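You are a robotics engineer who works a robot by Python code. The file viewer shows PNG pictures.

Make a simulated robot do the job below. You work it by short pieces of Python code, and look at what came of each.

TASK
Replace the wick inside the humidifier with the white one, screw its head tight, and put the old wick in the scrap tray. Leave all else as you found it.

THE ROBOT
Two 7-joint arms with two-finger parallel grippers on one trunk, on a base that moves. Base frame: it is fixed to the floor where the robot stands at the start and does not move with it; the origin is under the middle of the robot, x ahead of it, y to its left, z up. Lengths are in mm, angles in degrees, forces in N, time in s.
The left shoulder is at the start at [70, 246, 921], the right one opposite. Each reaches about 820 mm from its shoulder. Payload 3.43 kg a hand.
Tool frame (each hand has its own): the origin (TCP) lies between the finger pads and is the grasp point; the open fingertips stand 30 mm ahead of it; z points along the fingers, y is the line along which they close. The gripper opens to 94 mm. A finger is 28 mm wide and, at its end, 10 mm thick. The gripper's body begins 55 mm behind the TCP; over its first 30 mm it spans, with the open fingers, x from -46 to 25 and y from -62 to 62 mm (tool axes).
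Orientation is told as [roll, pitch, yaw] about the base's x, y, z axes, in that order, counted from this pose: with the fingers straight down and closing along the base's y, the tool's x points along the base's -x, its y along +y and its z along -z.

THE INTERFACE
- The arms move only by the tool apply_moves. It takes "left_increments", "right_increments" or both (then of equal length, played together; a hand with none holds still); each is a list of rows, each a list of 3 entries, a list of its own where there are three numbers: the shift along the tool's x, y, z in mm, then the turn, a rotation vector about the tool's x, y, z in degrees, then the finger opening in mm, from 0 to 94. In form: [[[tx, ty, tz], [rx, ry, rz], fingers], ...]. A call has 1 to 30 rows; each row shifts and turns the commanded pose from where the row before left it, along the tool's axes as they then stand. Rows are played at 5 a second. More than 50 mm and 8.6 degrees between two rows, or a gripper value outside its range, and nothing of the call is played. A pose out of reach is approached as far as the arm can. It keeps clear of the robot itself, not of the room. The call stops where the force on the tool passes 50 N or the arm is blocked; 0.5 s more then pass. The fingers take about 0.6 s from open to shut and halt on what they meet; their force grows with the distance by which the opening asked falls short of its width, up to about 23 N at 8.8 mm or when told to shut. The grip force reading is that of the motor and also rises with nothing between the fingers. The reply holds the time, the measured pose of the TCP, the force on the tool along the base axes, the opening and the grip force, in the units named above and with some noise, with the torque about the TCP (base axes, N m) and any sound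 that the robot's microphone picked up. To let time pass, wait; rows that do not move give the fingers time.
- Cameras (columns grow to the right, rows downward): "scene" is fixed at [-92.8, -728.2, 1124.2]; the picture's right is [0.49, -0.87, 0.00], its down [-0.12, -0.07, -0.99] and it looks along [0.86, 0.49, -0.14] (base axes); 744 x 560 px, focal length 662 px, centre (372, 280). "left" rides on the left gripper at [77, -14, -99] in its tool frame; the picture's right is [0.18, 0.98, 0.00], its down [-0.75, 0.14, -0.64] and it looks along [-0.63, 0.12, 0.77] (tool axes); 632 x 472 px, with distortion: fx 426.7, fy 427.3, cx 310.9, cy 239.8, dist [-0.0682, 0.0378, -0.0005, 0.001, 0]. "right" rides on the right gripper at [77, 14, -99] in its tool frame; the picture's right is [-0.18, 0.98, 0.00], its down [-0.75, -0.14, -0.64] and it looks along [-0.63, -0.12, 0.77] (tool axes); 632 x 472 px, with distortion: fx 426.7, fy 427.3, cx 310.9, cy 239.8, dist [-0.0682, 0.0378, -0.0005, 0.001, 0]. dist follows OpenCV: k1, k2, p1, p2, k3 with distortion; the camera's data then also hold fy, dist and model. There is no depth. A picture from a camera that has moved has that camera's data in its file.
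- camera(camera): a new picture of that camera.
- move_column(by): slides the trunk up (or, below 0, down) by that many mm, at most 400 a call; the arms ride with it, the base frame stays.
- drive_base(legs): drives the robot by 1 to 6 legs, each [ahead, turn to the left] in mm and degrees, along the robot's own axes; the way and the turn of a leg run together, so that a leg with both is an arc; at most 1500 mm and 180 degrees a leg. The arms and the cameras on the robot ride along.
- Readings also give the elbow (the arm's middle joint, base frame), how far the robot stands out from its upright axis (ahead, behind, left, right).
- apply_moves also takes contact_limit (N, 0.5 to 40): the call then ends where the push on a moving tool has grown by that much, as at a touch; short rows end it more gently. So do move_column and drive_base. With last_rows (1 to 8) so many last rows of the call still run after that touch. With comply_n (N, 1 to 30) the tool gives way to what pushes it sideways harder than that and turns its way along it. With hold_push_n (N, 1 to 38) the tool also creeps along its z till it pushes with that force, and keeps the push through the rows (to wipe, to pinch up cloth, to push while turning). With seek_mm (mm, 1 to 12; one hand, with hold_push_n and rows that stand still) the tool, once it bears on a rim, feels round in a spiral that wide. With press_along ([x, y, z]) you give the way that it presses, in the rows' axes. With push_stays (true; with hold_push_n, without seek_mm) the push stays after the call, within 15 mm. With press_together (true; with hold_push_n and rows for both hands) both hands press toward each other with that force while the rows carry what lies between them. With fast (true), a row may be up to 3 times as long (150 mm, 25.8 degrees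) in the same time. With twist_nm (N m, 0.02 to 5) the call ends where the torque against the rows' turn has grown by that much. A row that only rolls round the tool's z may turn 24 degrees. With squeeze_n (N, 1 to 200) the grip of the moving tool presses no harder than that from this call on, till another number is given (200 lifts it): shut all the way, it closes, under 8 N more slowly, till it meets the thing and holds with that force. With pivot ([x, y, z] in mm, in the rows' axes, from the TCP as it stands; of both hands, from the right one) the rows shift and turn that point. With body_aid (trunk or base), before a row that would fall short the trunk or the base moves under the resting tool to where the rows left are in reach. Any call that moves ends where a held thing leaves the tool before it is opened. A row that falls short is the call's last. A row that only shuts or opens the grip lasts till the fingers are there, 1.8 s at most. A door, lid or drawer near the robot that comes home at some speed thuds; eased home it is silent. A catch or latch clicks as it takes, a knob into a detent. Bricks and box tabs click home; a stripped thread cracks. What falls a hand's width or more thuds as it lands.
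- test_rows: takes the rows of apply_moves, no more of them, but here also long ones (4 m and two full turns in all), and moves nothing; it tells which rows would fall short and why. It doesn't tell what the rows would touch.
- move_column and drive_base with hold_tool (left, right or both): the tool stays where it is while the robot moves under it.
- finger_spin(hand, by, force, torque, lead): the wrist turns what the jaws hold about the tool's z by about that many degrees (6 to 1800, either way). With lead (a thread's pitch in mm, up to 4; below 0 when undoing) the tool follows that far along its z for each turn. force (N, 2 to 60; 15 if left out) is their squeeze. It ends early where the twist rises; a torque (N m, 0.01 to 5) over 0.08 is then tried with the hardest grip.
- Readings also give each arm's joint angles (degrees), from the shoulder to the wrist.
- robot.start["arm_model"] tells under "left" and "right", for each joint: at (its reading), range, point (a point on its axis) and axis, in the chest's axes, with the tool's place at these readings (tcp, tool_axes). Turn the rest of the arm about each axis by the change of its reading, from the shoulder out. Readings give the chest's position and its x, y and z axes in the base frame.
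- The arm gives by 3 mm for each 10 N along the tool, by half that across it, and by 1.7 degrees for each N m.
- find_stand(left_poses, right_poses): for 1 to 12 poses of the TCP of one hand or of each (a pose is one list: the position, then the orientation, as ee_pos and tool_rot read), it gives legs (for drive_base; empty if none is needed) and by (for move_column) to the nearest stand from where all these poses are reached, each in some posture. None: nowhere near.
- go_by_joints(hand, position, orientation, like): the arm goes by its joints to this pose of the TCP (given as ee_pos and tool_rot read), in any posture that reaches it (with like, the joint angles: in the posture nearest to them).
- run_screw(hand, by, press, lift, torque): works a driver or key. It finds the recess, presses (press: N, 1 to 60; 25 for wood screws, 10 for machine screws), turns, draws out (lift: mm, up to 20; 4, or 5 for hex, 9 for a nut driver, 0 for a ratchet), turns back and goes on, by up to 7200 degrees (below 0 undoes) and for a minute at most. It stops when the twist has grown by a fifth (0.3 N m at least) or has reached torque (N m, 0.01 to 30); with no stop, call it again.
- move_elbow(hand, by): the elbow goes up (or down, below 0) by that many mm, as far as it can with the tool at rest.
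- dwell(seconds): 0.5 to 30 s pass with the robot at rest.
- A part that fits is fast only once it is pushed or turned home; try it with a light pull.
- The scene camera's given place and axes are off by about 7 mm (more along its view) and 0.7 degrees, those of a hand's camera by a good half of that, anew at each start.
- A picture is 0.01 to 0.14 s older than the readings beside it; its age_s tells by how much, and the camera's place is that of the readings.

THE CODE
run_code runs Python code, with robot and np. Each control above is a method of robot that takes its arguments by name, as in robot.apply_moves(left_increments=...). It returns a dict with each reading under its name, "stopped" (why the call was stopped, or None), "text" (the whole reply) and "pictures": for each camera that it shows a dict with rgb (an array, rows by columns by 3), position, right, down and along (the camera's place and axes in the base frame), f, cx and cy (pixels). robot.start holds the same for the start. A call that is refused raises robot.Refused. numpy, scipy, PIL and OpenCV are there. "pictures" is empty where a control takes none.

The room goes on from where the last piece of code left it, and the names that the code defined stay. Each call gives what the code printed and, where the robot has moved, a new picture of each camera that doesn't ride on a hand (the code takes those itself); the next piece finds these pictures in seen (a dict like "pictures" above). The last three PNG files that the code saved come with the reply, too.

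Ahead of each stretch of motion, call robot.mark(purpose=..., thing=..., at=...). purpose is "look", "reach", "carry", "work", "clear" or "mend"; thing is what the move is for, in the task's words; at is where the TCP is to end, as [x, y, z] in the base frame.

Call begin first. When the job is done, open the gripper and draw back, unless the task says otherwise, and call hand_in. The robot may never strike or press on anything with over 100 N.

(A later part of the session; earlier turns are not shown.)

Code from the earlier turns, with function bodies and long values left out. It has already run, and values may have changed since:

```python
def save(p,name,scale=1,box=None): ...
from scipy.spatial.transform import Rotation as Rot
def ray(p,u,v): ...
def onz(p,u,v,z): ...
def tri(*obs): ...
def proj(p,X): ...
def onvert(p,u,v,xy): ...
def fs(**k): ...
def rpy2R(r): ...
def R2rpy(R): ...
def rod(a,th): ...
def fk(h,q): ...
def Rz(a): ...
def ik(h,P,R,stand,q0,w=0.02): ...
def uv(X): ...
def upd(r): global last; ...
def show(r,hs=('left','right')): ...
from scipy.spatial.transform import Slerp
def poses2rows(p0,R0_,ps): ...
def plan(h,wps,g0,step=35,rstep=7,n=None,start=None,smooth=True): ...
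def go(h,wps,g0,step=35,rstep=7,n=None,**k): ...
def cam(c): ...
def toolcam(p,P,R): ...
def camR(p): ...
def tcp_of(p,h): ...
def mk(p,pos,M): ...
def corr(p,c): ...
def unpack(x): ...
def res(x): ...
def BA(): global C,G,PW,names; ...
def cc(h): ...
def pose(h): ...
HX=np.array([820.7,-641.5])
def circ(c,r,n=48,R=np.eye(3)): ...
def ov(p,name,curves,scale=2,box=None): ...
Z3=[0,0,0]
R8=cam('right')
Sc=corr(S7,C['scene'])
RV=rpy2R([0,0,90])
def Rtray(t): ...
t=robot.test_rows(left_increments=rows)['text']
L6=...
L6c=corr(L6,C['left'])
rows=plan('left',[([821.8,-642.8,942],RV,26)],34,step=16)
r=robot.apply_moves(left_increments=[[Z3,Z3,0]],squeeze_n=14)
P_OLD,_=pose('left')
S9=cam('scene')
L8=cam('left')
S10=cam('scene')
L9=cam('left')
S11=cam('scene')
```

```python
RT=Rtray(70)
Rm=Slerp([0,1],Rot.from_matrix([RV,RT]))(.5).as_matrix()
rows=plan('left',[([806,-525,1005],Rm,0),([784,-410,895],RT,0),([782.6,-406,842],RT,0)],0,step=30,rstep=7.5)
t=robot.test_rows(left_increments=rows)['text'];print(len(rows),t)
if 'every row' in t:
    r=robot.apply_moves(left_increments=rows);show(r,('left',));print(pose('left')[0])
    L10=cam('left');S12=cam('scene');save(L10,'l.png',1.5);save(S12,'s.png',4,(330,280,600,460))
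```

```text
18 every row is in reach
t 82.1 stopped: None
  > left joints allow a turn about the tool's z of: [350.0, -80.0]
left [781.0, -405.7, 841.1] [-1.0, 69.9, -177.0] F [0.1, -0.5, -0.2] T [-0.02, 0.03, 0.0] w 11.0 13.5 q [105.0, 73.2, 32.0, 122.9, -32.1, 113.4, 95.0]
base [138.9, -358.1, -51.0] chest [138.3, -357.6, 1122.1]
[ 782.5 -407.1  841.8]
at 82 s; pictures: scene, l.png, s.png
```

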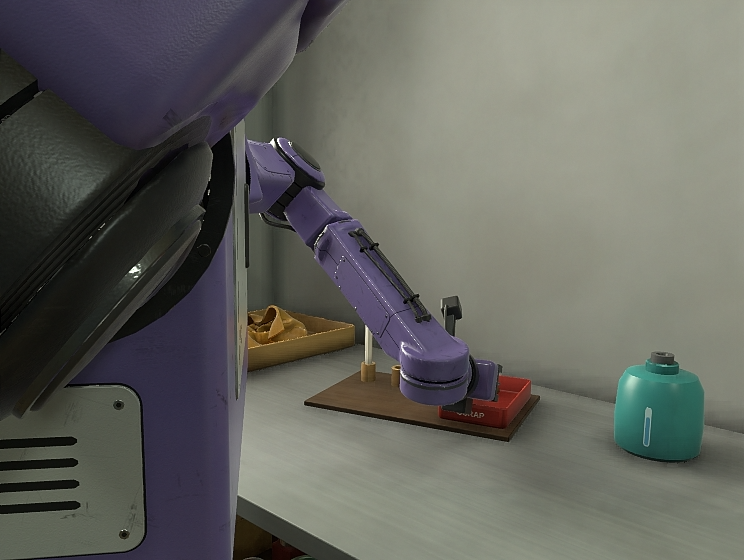

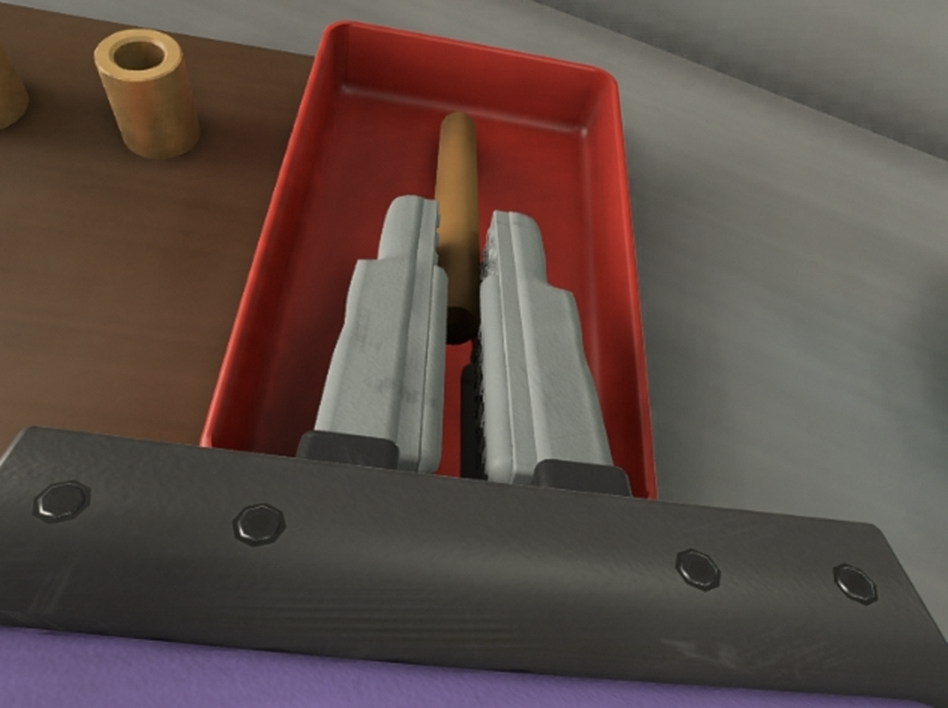

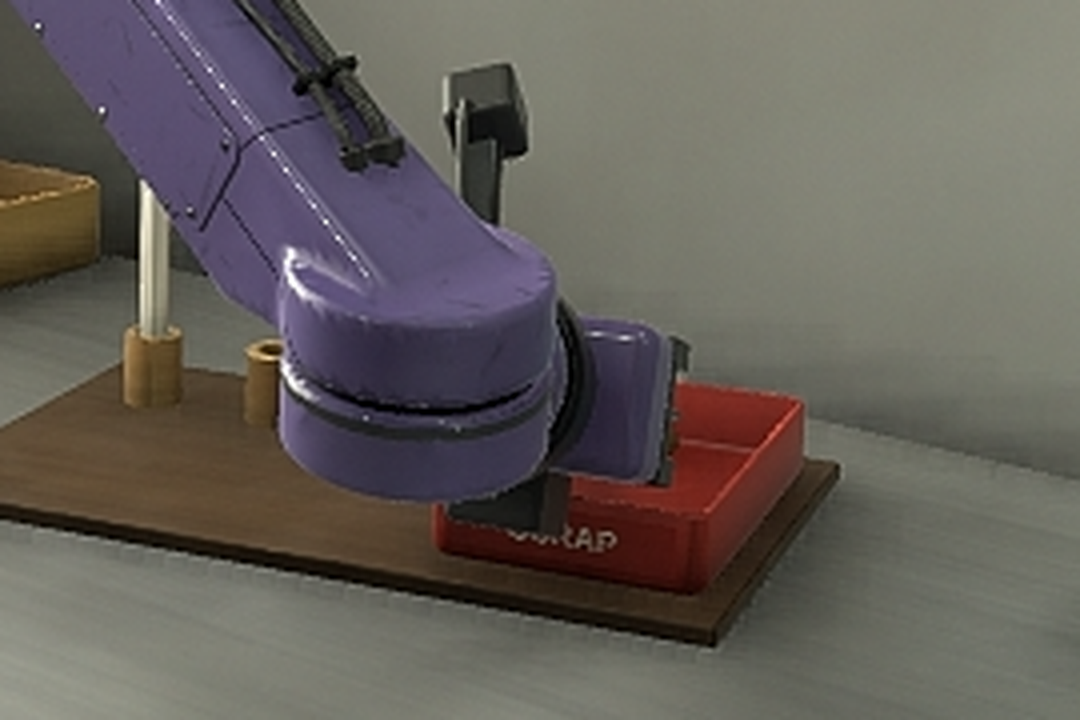

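```python
p,R=pose('left')
r=robot.apply_moves(left_increments=[[(R.T@[0,0,-4]).tolist(),Z3,0],[Z3,Z3,34]]);show(r,('left',))
save(cam('left'),'l0.png',1)
robot.mark(purpose='reach',thing='white wick',at=[866.5,-180,910])
rows=plan('left',[([785,-400,885],RT,34),([815,-310,965],Rm,34),([862,-195,972],RV,34),([866.5,-180,950],RV,34)],34,step=32,rstep=7.5)
t=robot.test_rows(left_increments=rows)['text'];print(len(rows),t)
if 'every row' in t:
    r=robot.apply_moves(left_increments=rows);show(r,('left',));print(pose('left')[0])
    L11=cam('left');S13=cam('scene');save(S13,'s.png',4,(330,250,600,460))
    ov(corr(L11,C['left']),'l.png',[circ([866.2,-179.3,903.5],5.7),circ([866.2,-179.3,817.6],12.5)],5,(220,20,400,240))
```

```text
t 82.7 stopped: None
  > left joints allow a turn about the tool's z of: [350.0, -80.0]
left [780.2, -404.0, 838.6] [-1.0, 69.8, -176.9] F [-0.9, 0.2, 0.2] T [0.01, 0.01, 0.02] w 33.8 0.1 q [104.3, 72.7, 32.0, 122.4, -32.0, 113.2, 95.8]
base [138.9, -358.1, -51.0] chest [138.4, -357.6, 1122.1]
19 every row is in reach
t 87.1 stopped: None
  > left joints allow a turn about the tool's z of: [80.0, -310.0]
left [866.0, -179.1, 951.6] [-0.1, 0.2, 89.8] F [-0.1, -0.1, 0.3] T [-0.04, 0.02, 0.0] w 33.8 0.2 q [88.4, 106.6, 94.1, 85.9, 53.4, 113.0, -96.8]
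base [138.9, -358.1, -51.0] chest [138.3, -357.4, 1122.0]
[ 867.1 -179.   950.5]
at 87 s; pictures: scene, l0.png, s.png, l.png
```

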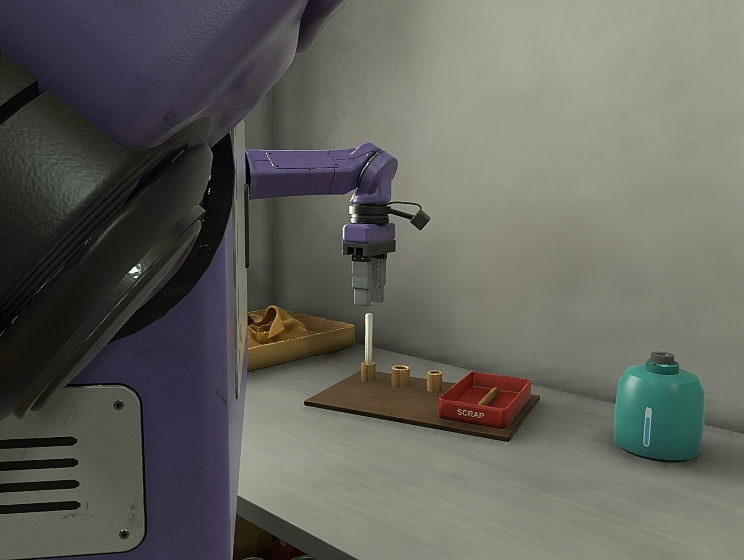

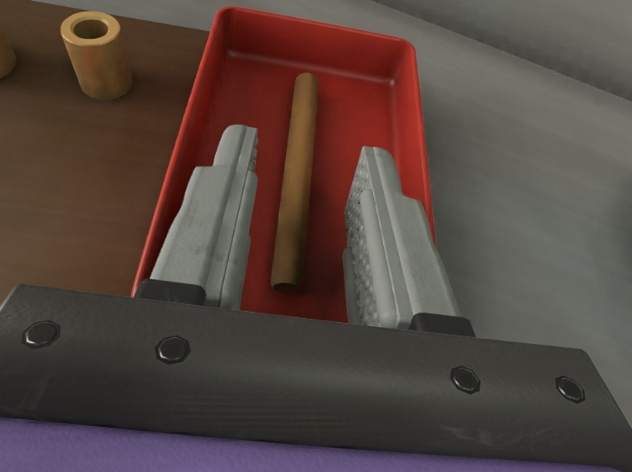

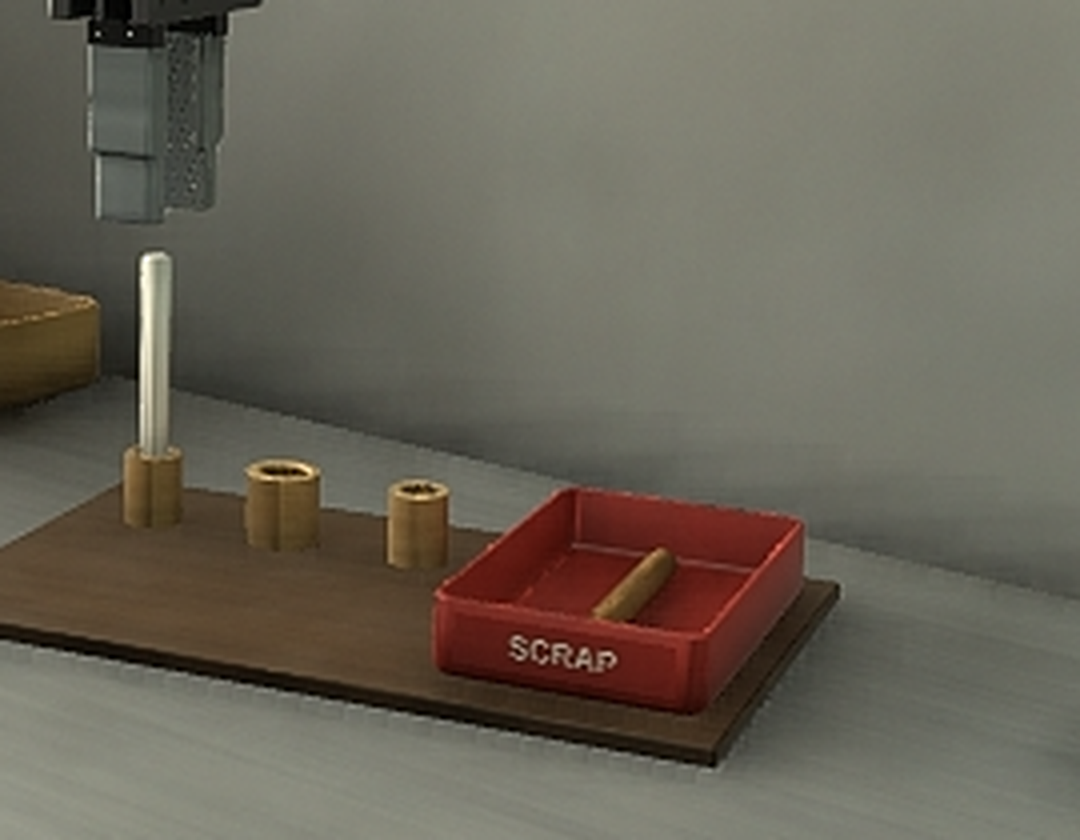

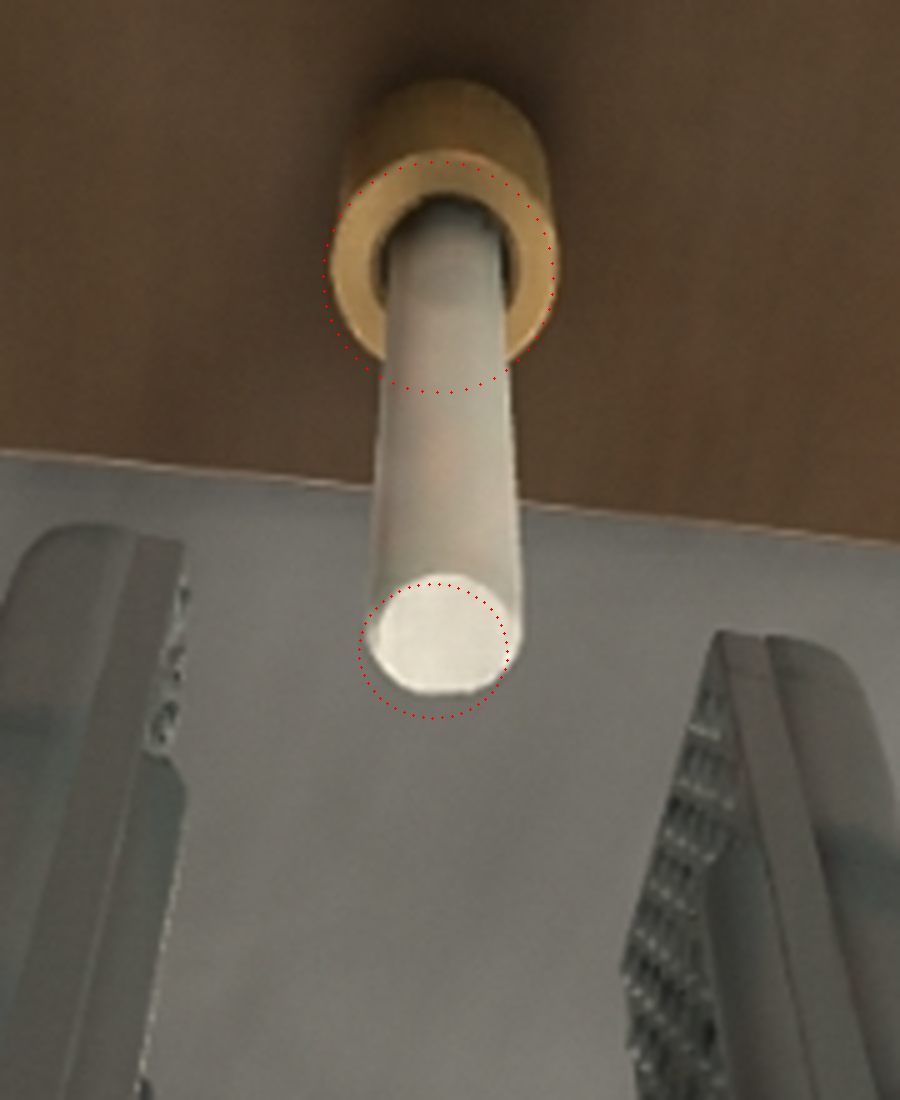

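```python
L11c=corr(L11,C['left']);w=onz(L11c,220+445/5,20+634/5,902.5);print(w,onz(L11c,220+446/5,20+265/5,817))
go('left',[([w[0],w[1],908.5],RV,26)],34,step=16)
r=robot.apply_moves(left_increments=[[Z3,Z3,0]]);show(r,('left',));print(pose('left')[0])
assert 9<r['left_grip_width']<13
robot.mark(purpose='carry',thing='white wick',at=[822,-643,942])
rows=plan('left',[([w[0],w[1],955],RV,0),([862,-215,990],RV,0),([845,-400,1040],RV,0),([828,-580,1056],RV,0),([822,-642.7,1050],RV,0)],0,step=32)
t=robot.test_rows(left_increments=rows)['text'];print(len(rows),t)
if 'every row' in t:
    r=robot.apply_moves(left_increments=rows);show(r,('left',));print(pose('left')[0])
    L12=cam('left');S14=cam('scene')
    save(S14,'s.png',6,(595,240,725,420));save(L12,'l.png',5,(220,20,400,240))
```

```text
[ 865.5 -180.5  902.5] [ 865.7 -181.   817. ]
t 88.3 stopped: None
  > left joints allow a turn about the tool's z of: [80.0, -270.0]
left [863.7, -179.7, 908.3] [-0.3, -0.1, 90.0] F [0.0, 0.7, -0.6] T [0.0, -0.01, 0.02] w 27.2 0.1 q [90.0, 106.8, 86.4, 86.6, 57.3, 104.1, -91.8]
base [138.9, -358.1, -51.0] chest [138.3, -357.4, 1122.0]
t 89.8 stopped: None
  > left joints allow a turn about the tool's z of: [80.0, -270.0]
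left [864.6, -180.7, 908.2] [-0.3, -0.1, 90.0] F [0.7, -0.6, 0.2] T [0.03, 0.0, 0.02] w 11.1 11.8 q [90.0, 106.7, 86.3, 86.6, 57.3, 104.1, -91.7]
base [138.9, -358.1, -51.0] chest [138.3, -357.4, 1122.0]
[ 865.4 -181.2  908.4]
18 every row is in reach
t 94.2 stopped: None
  > left joints allow a turn about the tool's z of: [100.0, -280.0]
left [819.5, -641.9, 1047.8] [0.5, -0.1, 89.9] F [0.2, -0.2, 0.3] T [-0.01, 0.01, -0.02] w 11.1 12.0 q [95.3, 32.7, 104.8, 43.1, 30.8, 133.7, -78.7]
base [138.9, -358.1, -51.0] chest [137.6, -356.2, 1123.9]
[ 822.4 -643.4 1047.2]
at 94 s; pictures: scene, s.png, l.png
```

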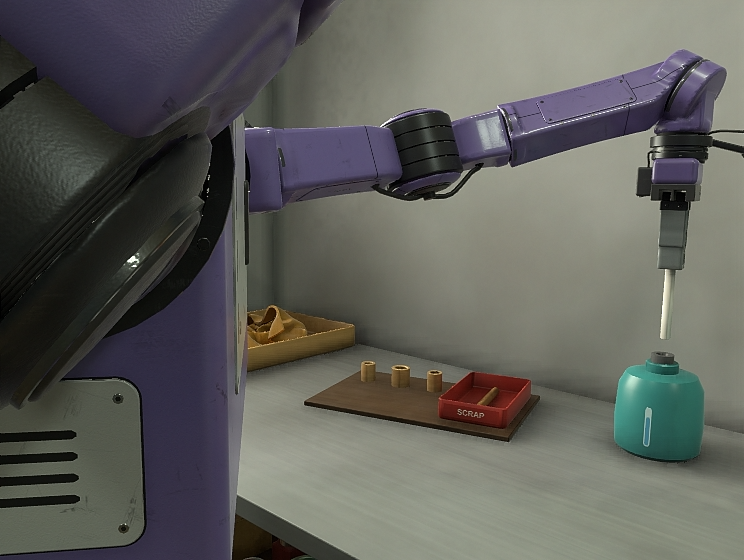

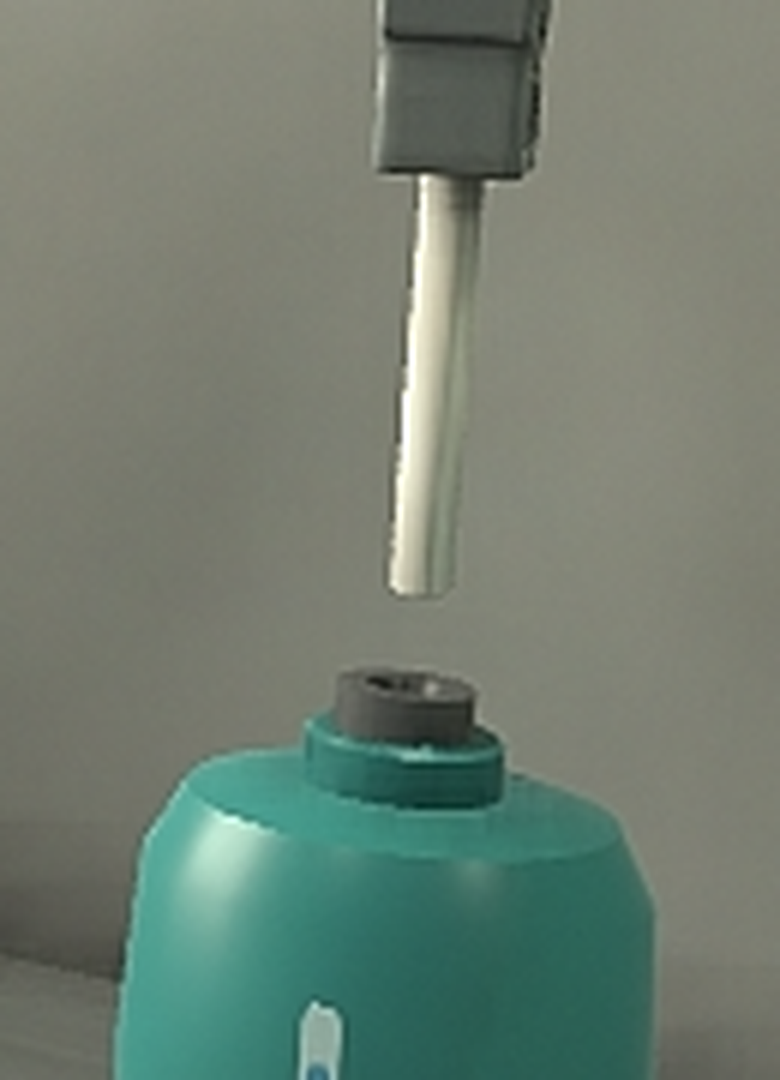

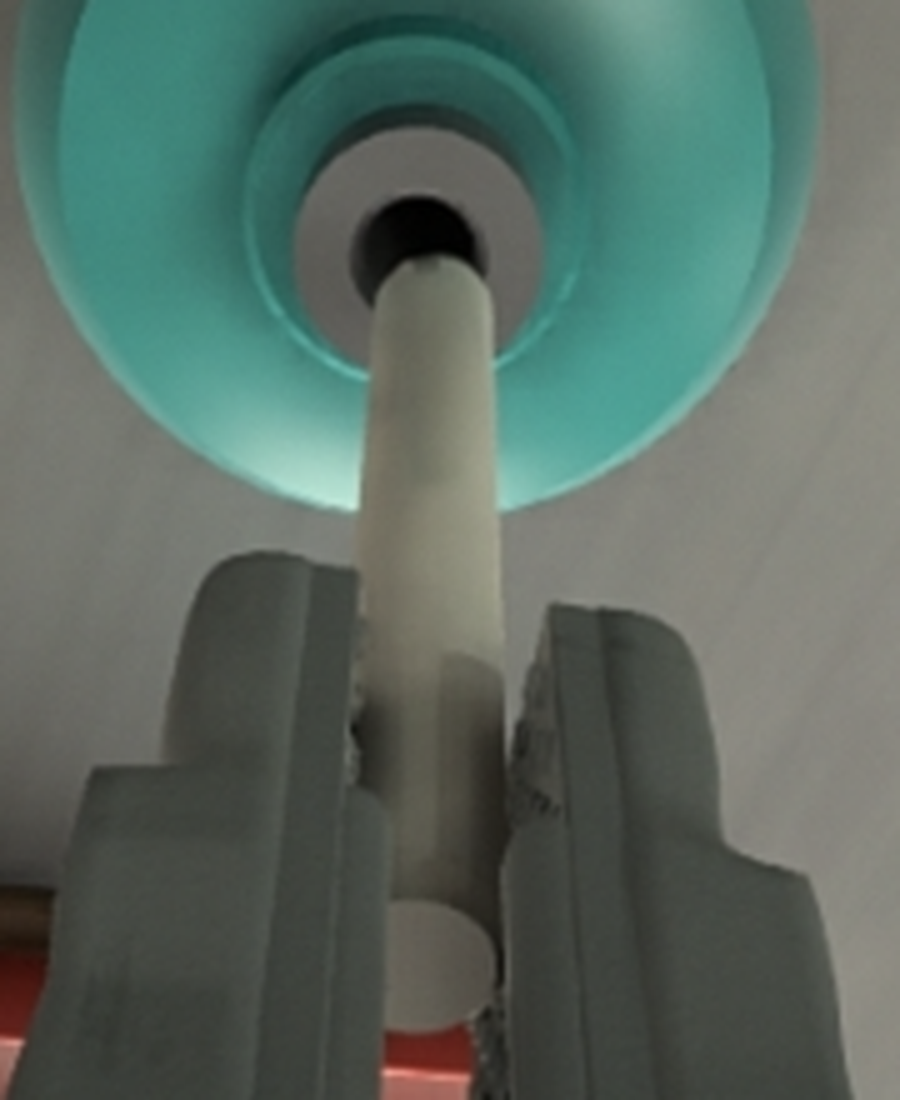

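```python
L13=cam('left');S15=cam('scene');print(pose('left')[0],R2rpy(pose('left')[1]))
L12c=corr(L12,C['left'])
tip=tri((L12c,220+432/5,20+313/5),(Sc,595+422/6,240+590/6));hole=tri((L12c,220+419/5,20+254/5),(Sc,595+406/6,240+686/6))
print(tip,hole,hole[0]-tip[0])
print('upper',onvert(Sc,595+451/6,240+200/6,tip[0]))
save(S15,'s.png',6,(595,240,725,420));save(L13,'l.png',5,(220,20,400,240))
```

```text
[ 822.4 -643.4 1047.2] [ 0.4 -0.  90. ]
(array([ 821.5, -643.2,  927.8]), [0.6, 0.6]) (array([ 822.8, -641.7,  906.1]), [0.8, 0.8]) [  1.3   1.6 -21.7]
upper [ 821.4 -642.5 1012.2]
at 94 s; pictures: s.png, l.png
```

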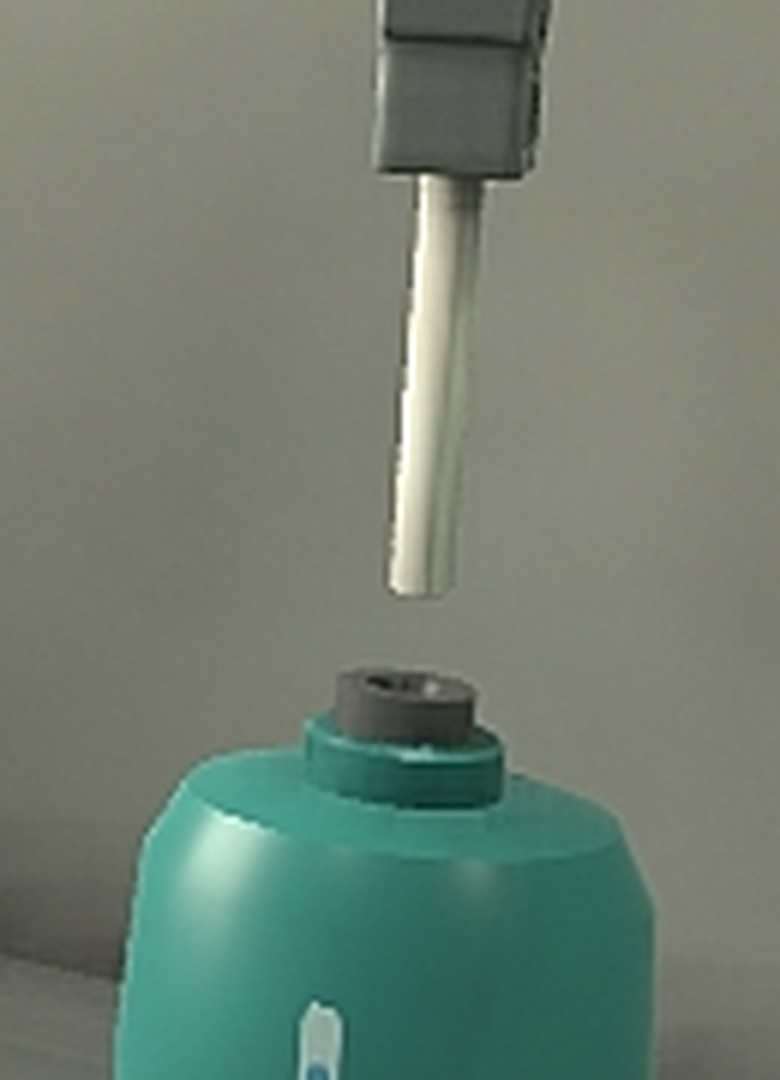

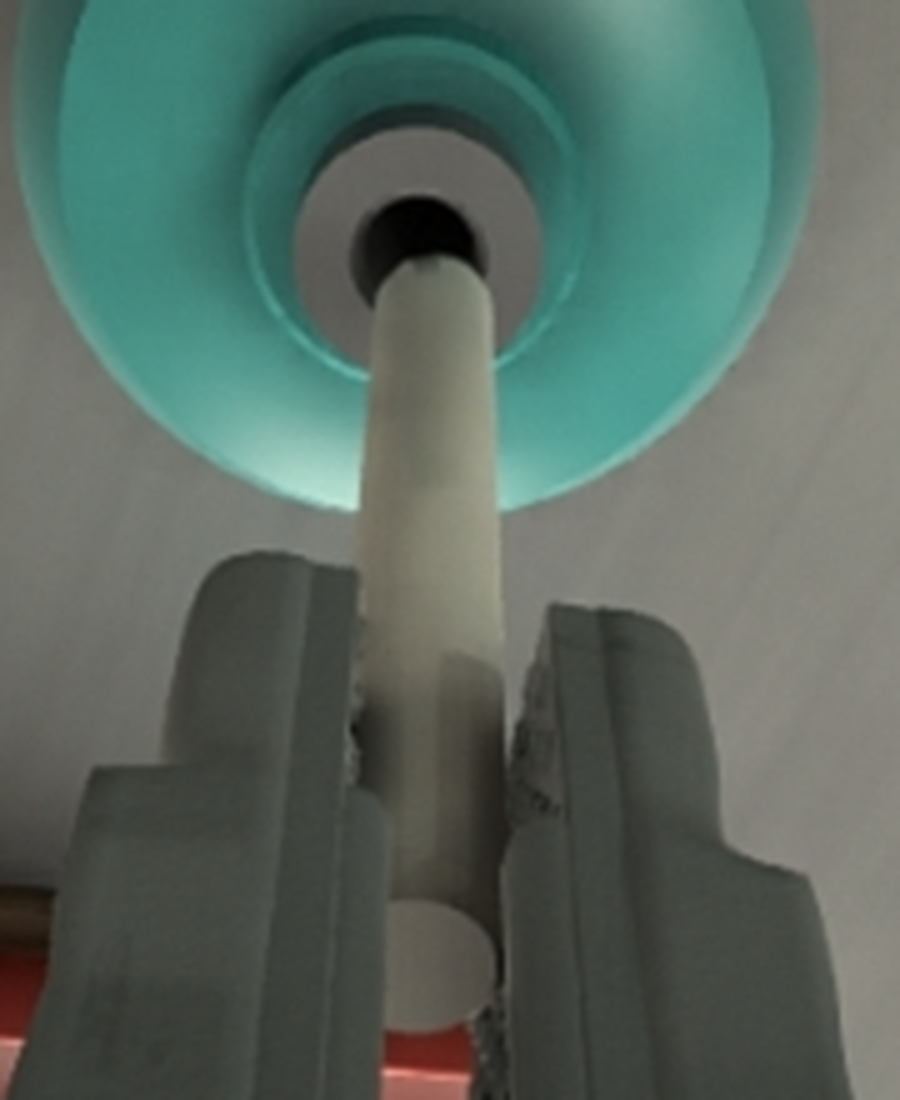

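```python
def rel(h,ds,g,**k):
    p,R=pose(h)
    r=robot.apply_moves(**{h+'_increments':[[(R.T@np.array(d,float)).tolist(),Z3,g] for d in ds]},**k);show(r,(h,));print(pose(h)[0]);return r
rel('left',[[.9,1.1,-10],[.4,.5,-7]],0)
L13=cam('left');S15=cam('scene')
save(S15,'s.png',10,(630,310,700,390));save(L13,'l.png',5,(220,20,400,240))
```

```text
t 95.4 stopped: None
  > left joints allow a turn about the tool's z of: [100.0, -270.0]
left [821.0, -642.6, 1030.8] [0.2, -0.3, 89.9] F [-0.1, 0.2, -1.0] T [0.04, 0.03, 0.02] w 11.1 11.4 q [93.0, 33.9, 105.6, 45.4, 31.4, 131.7, -76.6]
base [138.9, -358.1, -51.0] chest [137.6, -356.3, 1123.9]
[ 822.5 -642.5 1031.3]
at 95 s; pictures: scene, s.png, l.png
```

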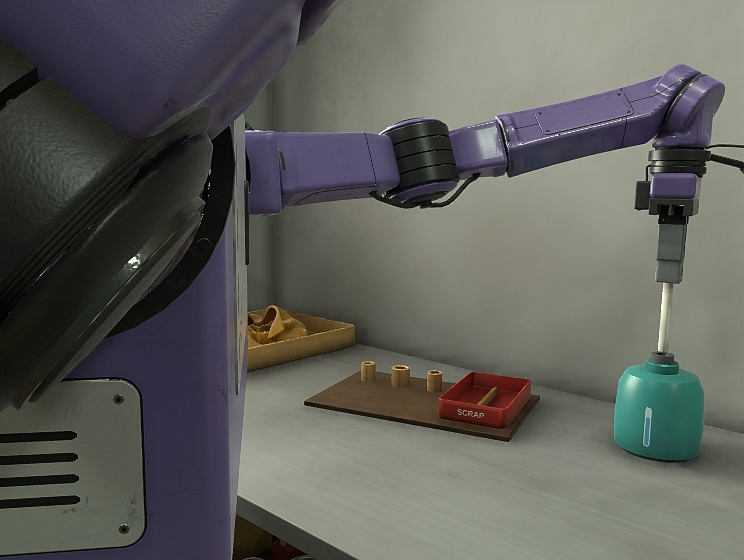

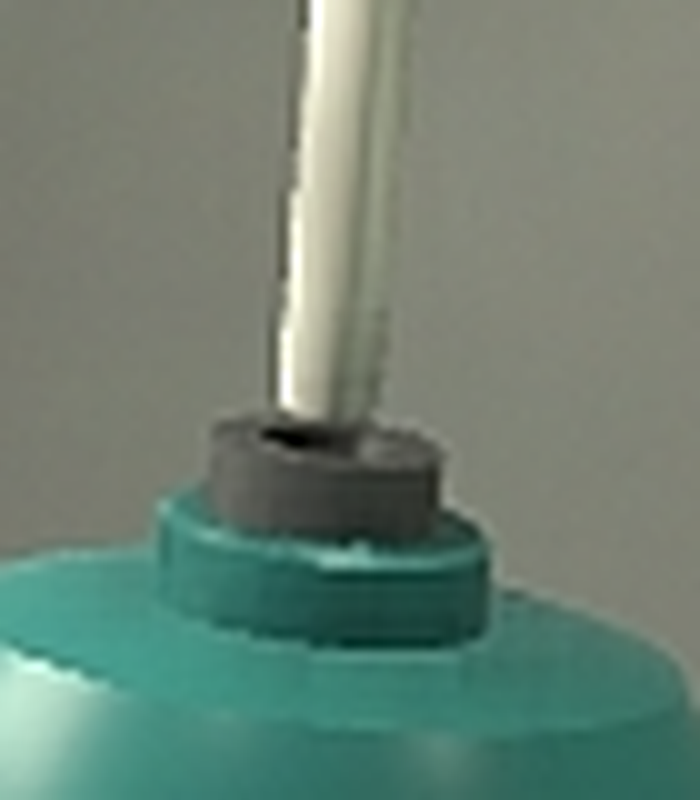

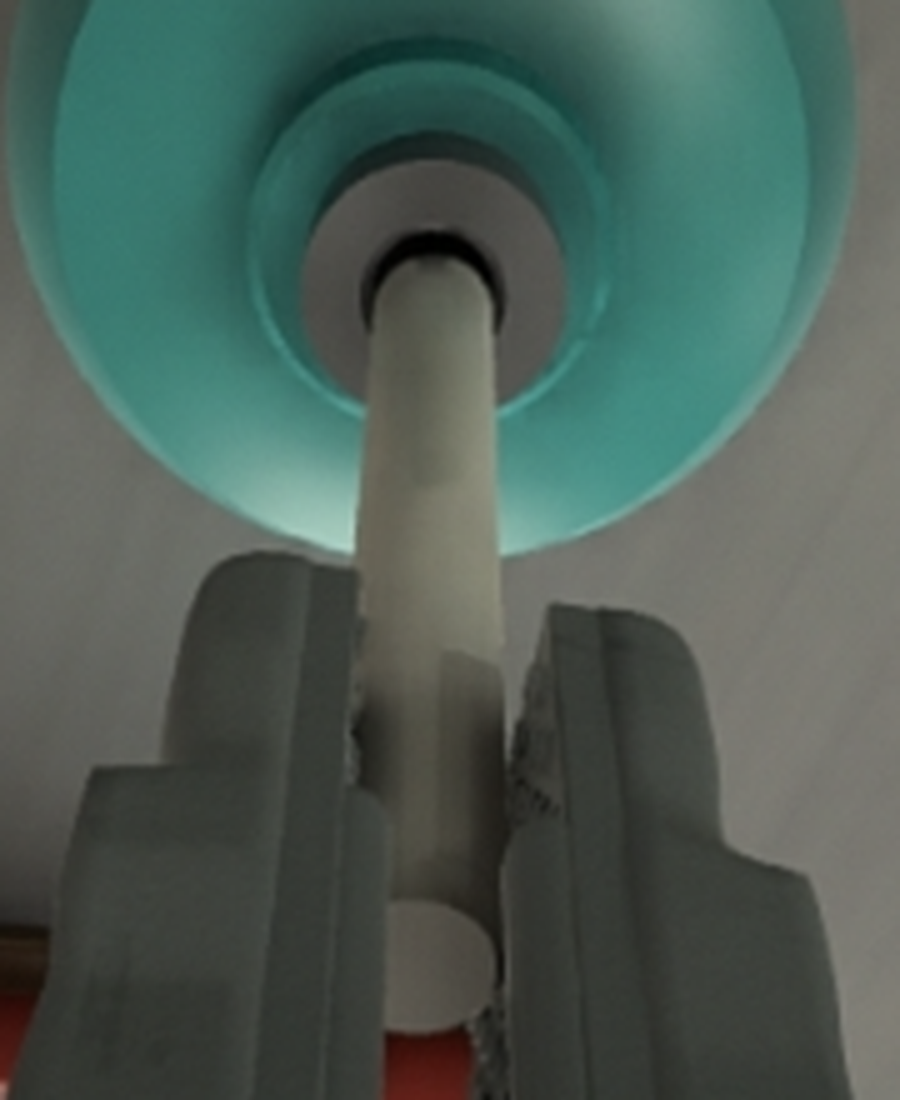

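```python
robot.mark(purpose='work',thing='white wick',at=[822.5,-642.5,940])
r=rel('left',[[0,0,-5]]*17+[[0,0,-2.5]]*3,0,contact_limit=4)
L14=cam('left');S16=cam('scene')
save(S16,'s.png',10,(630,310,700,390));save(L14,'l.png',3,(150,0,480,300))
```

```text
t 99.7 stopped: None
  > left joints allow a turn about the tool's z of: [110.0, -260.0]
left [819.8, -639.7, 940.9] [0.1, -0.4, 89.8] F [-0.4, -0.5, 2.6] T [0.03, -0.01, -0.03] w 11.0 13.6 q [81.3, 36.0, 111.3, 50.3, 32.5, 121.5, -68.9]
base [138.9, -358.1, -51.0] chest [137.1, -356.3, 1121.6]
[ 822.3 -642.2  941.9]
at 100 s; pictures: scene, s.png, l.png
```

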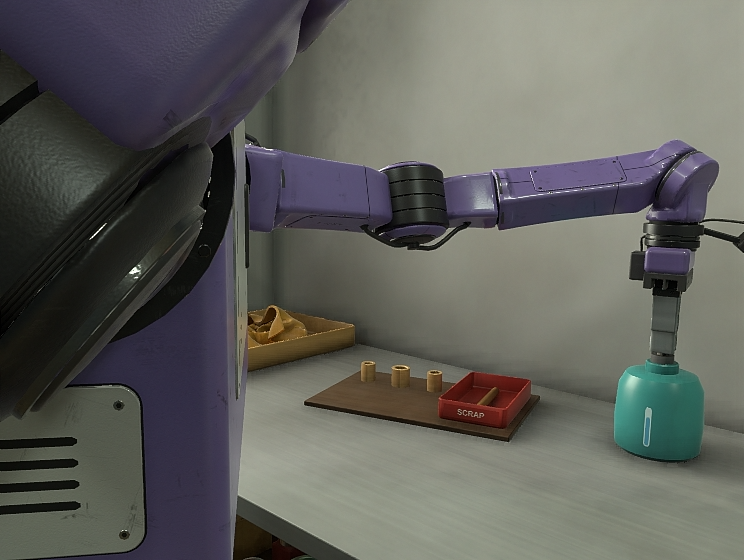

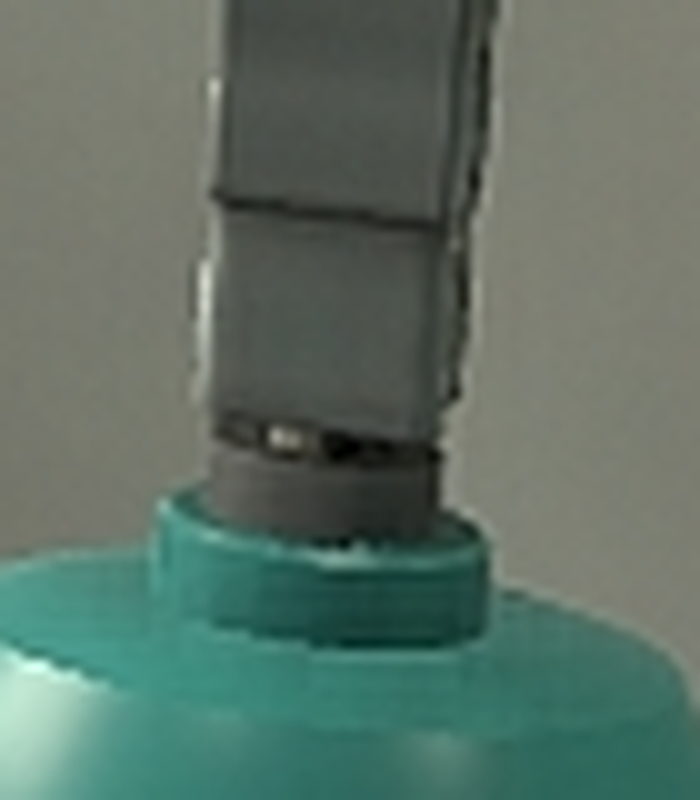

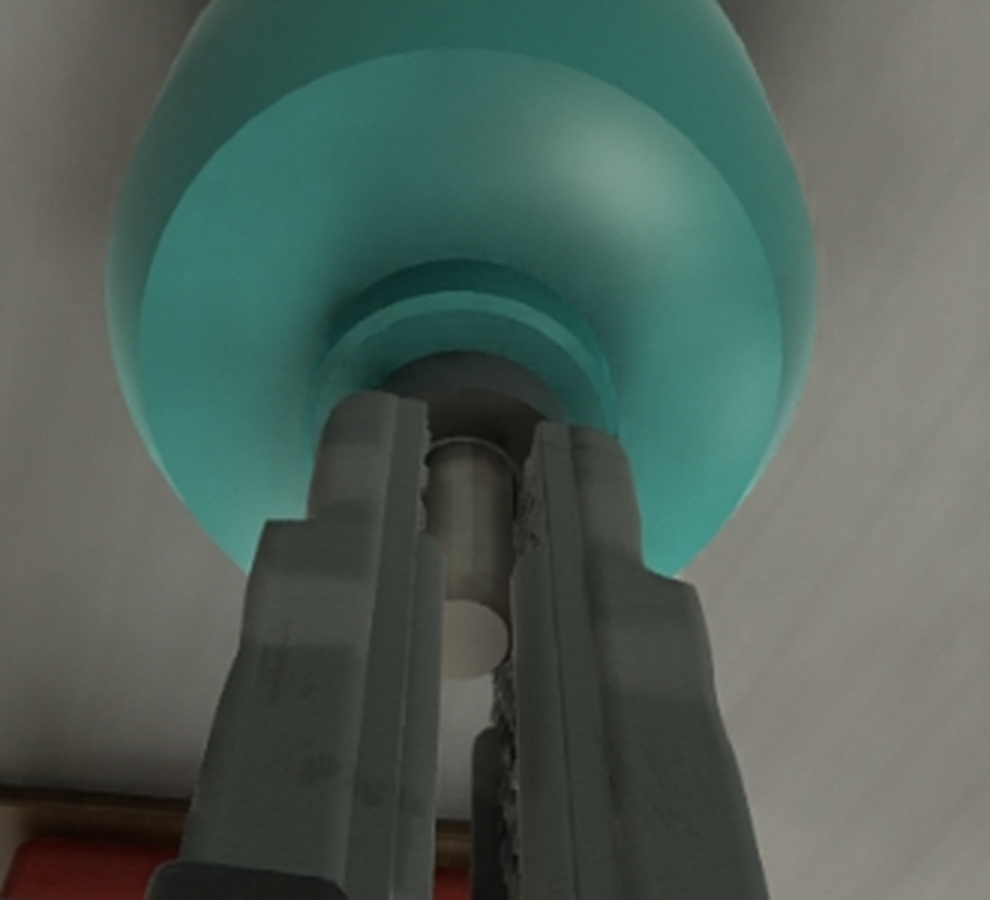

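```python
robot.mark(purpose='clear',thing='white wick',at=[700,-560,1020])
p,R=pose('left')
rows=[[Z3,Z3,30]]+plan('left',[([p[0],p[1],990],R,40),([790,-622,1012],R,55),([700,-560,1020],R,80)],30,step=30)
r=robot.apply_moves(left_increments=rows);show(r)
S17=cam('scene');save(S17,'s.png',6,(595,240,725,420))
```

```text
t 102.2 stopped: None
  > left joints allow a turn about the tool's z of: [130.0, -240.0]
left [695.4, -558.6, 1016.6] [0.3, -0.1, 89.8] F [-0.4, 0.1, 0.2] T [0.01, -0.05, 0.0] w 79.7 0.0 q [81.1, 59.8, 114.7, 99.0, 36.3, 137.6, -53.2]
right [428.4, -864.1, 1000.5] [0.2, 0.1, 143.2] F [0.1, 1.1, -0.7] T [0.01, 0.04, 0.0] w 56.6 22.7 q [139.0, -13.1, 10.7, 74.2, 23.6, -74.6, -158.0]
base [138.9, -358.1, -51.0] chest [137.2, -356.4, 1121.6]
at 102 s; pictures: scene, s.png
```

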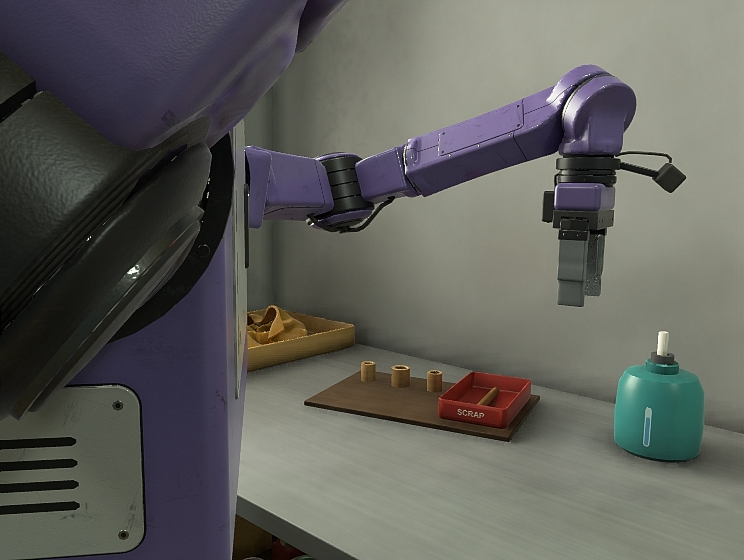

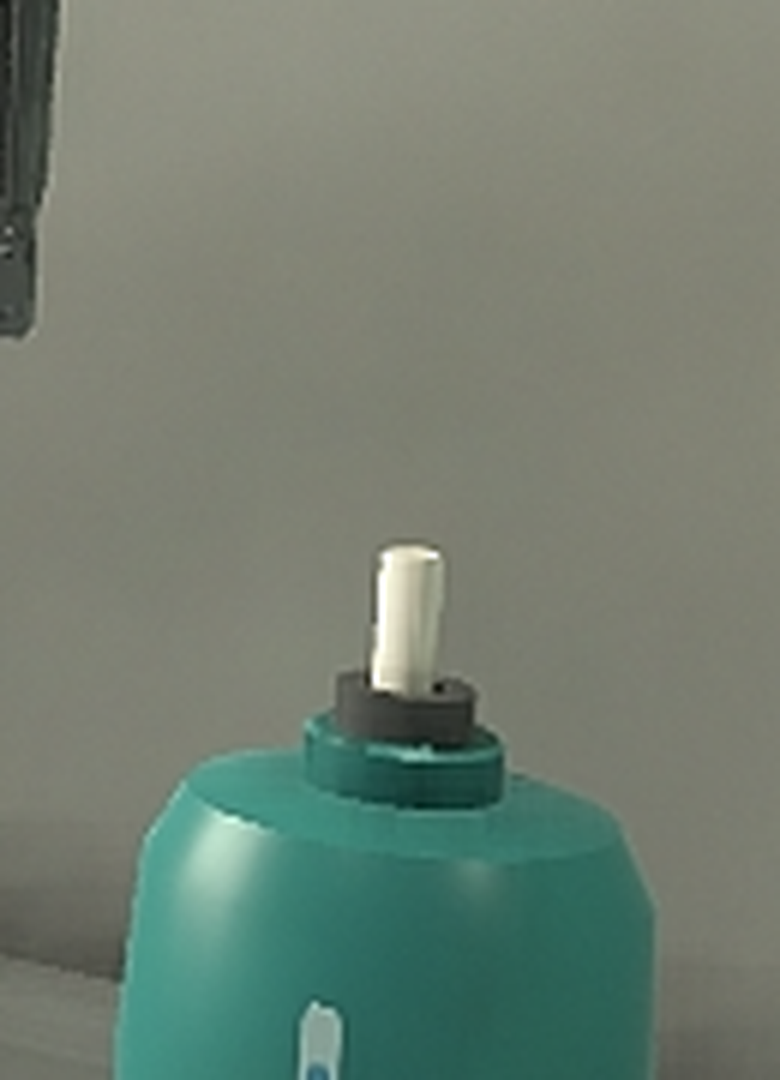

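```python
robot.mark(purpose='carry',thing='humidifier head',at=[821.4,-642.3,936])
r=robot.drive_base(legs=[[0,32]]);show(r)
assert not r['stopped']
r=robot.drive_base(legs=[[0,4.7-r['robot x, y, heading'][2]]],hold_tool='right');show(r)
assert not r['stopped']
RH=rpy2R([0,0,180])
rows=plan('right',[([800,-642,1000],RH,0),([821.4,-642.2,990],RH,0)],0,step=30)
t=robot.test_rows(right_increments=rows)['text'];print(len(rows),t)
if 'every row' in t:
    r=robot.apply_moves(right_increments=rows);show(r,('right',));print(pose('right')[0])
    R9=cam('right');S18=cam('scene');save(S18,'s.png',6,(595,240,725,420))
    cs=[circ([*HX,907],14),circ([*HX,896],19.7),circ([*HX,881],43)]
    ov(corr(R9,C['right']),'r.png',cs,4,(180,0,440,330));ov(corr(R8,C['right']),'r8.png',cs,4,(180,0,440,330))
```

```text
t 104.3 stopped: None
left [718.5, -229.0, 1016.6] [0.6, -0.4, 121.9] F [0.3, 0.1, 0.6] T [0.04, -0.01, -0.01] w 79.7 0.2 q [81.1, 59.7, 114.6, 98.8, 36.4, 137.5, -53.3]
right [653.9, -631.8, 999.2] [0.2, -0.1, 175.4] F [-0.9, -0.3, -1.3] T [-0.03, -0.04, -0.03] w 56.6 21.9 q [139.0, -13.1, 10.7, 74.2, 23.5, -74.6, -158.0]
base [134.1, -360.1, -18.9] chest [138.4, -357.8, 1122.3]
t 108.6 stopped: None
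left [619.5, -7.8, 1015.9] [0.7, -0.2, 145.4] F [0.4, -0.4, 0.0] T [0.03, -0.02, 0.01] w 79.7 0.1 q [81.7, 59.9, 113.8, 98.8, 37.2, 137.1, -53.0]
right [653.1, -632.5, 999.8] [0.2, 0.0, 175.5] F [0.6, 0.0, 0.0] T [-0.02, 0.01, 0.04] w 56.6 22.0 q [156.0, 3.0, -9.0, 104.0, 17.3, -60.6, -164.6]
base [136.5, -355.2, 4.5] chest [137.7, -357.8, 1120.3]
7 every row is in reach
t 111.3 stopped: None
  > right joints allow a turn about the tool's z of: [340.0, -20.0]
right [823.2, -642.1, 987.9] [0.0, 0.0, -180.0] F [1.2, -0.5, 0.4] T [0.02, -0.01, 0.0] w 56.6 23.0 q [119.9, 12.2, 5.5, 45.1, 15.1, -89.3, -154.1]
base [136.5, -355.2, 4.5] chest [138.0, -357.9, 1120.6]
[ 823.2 -642.   989. ]
at 111 s; pictures: scene, s.png, r.png, r8.png
```

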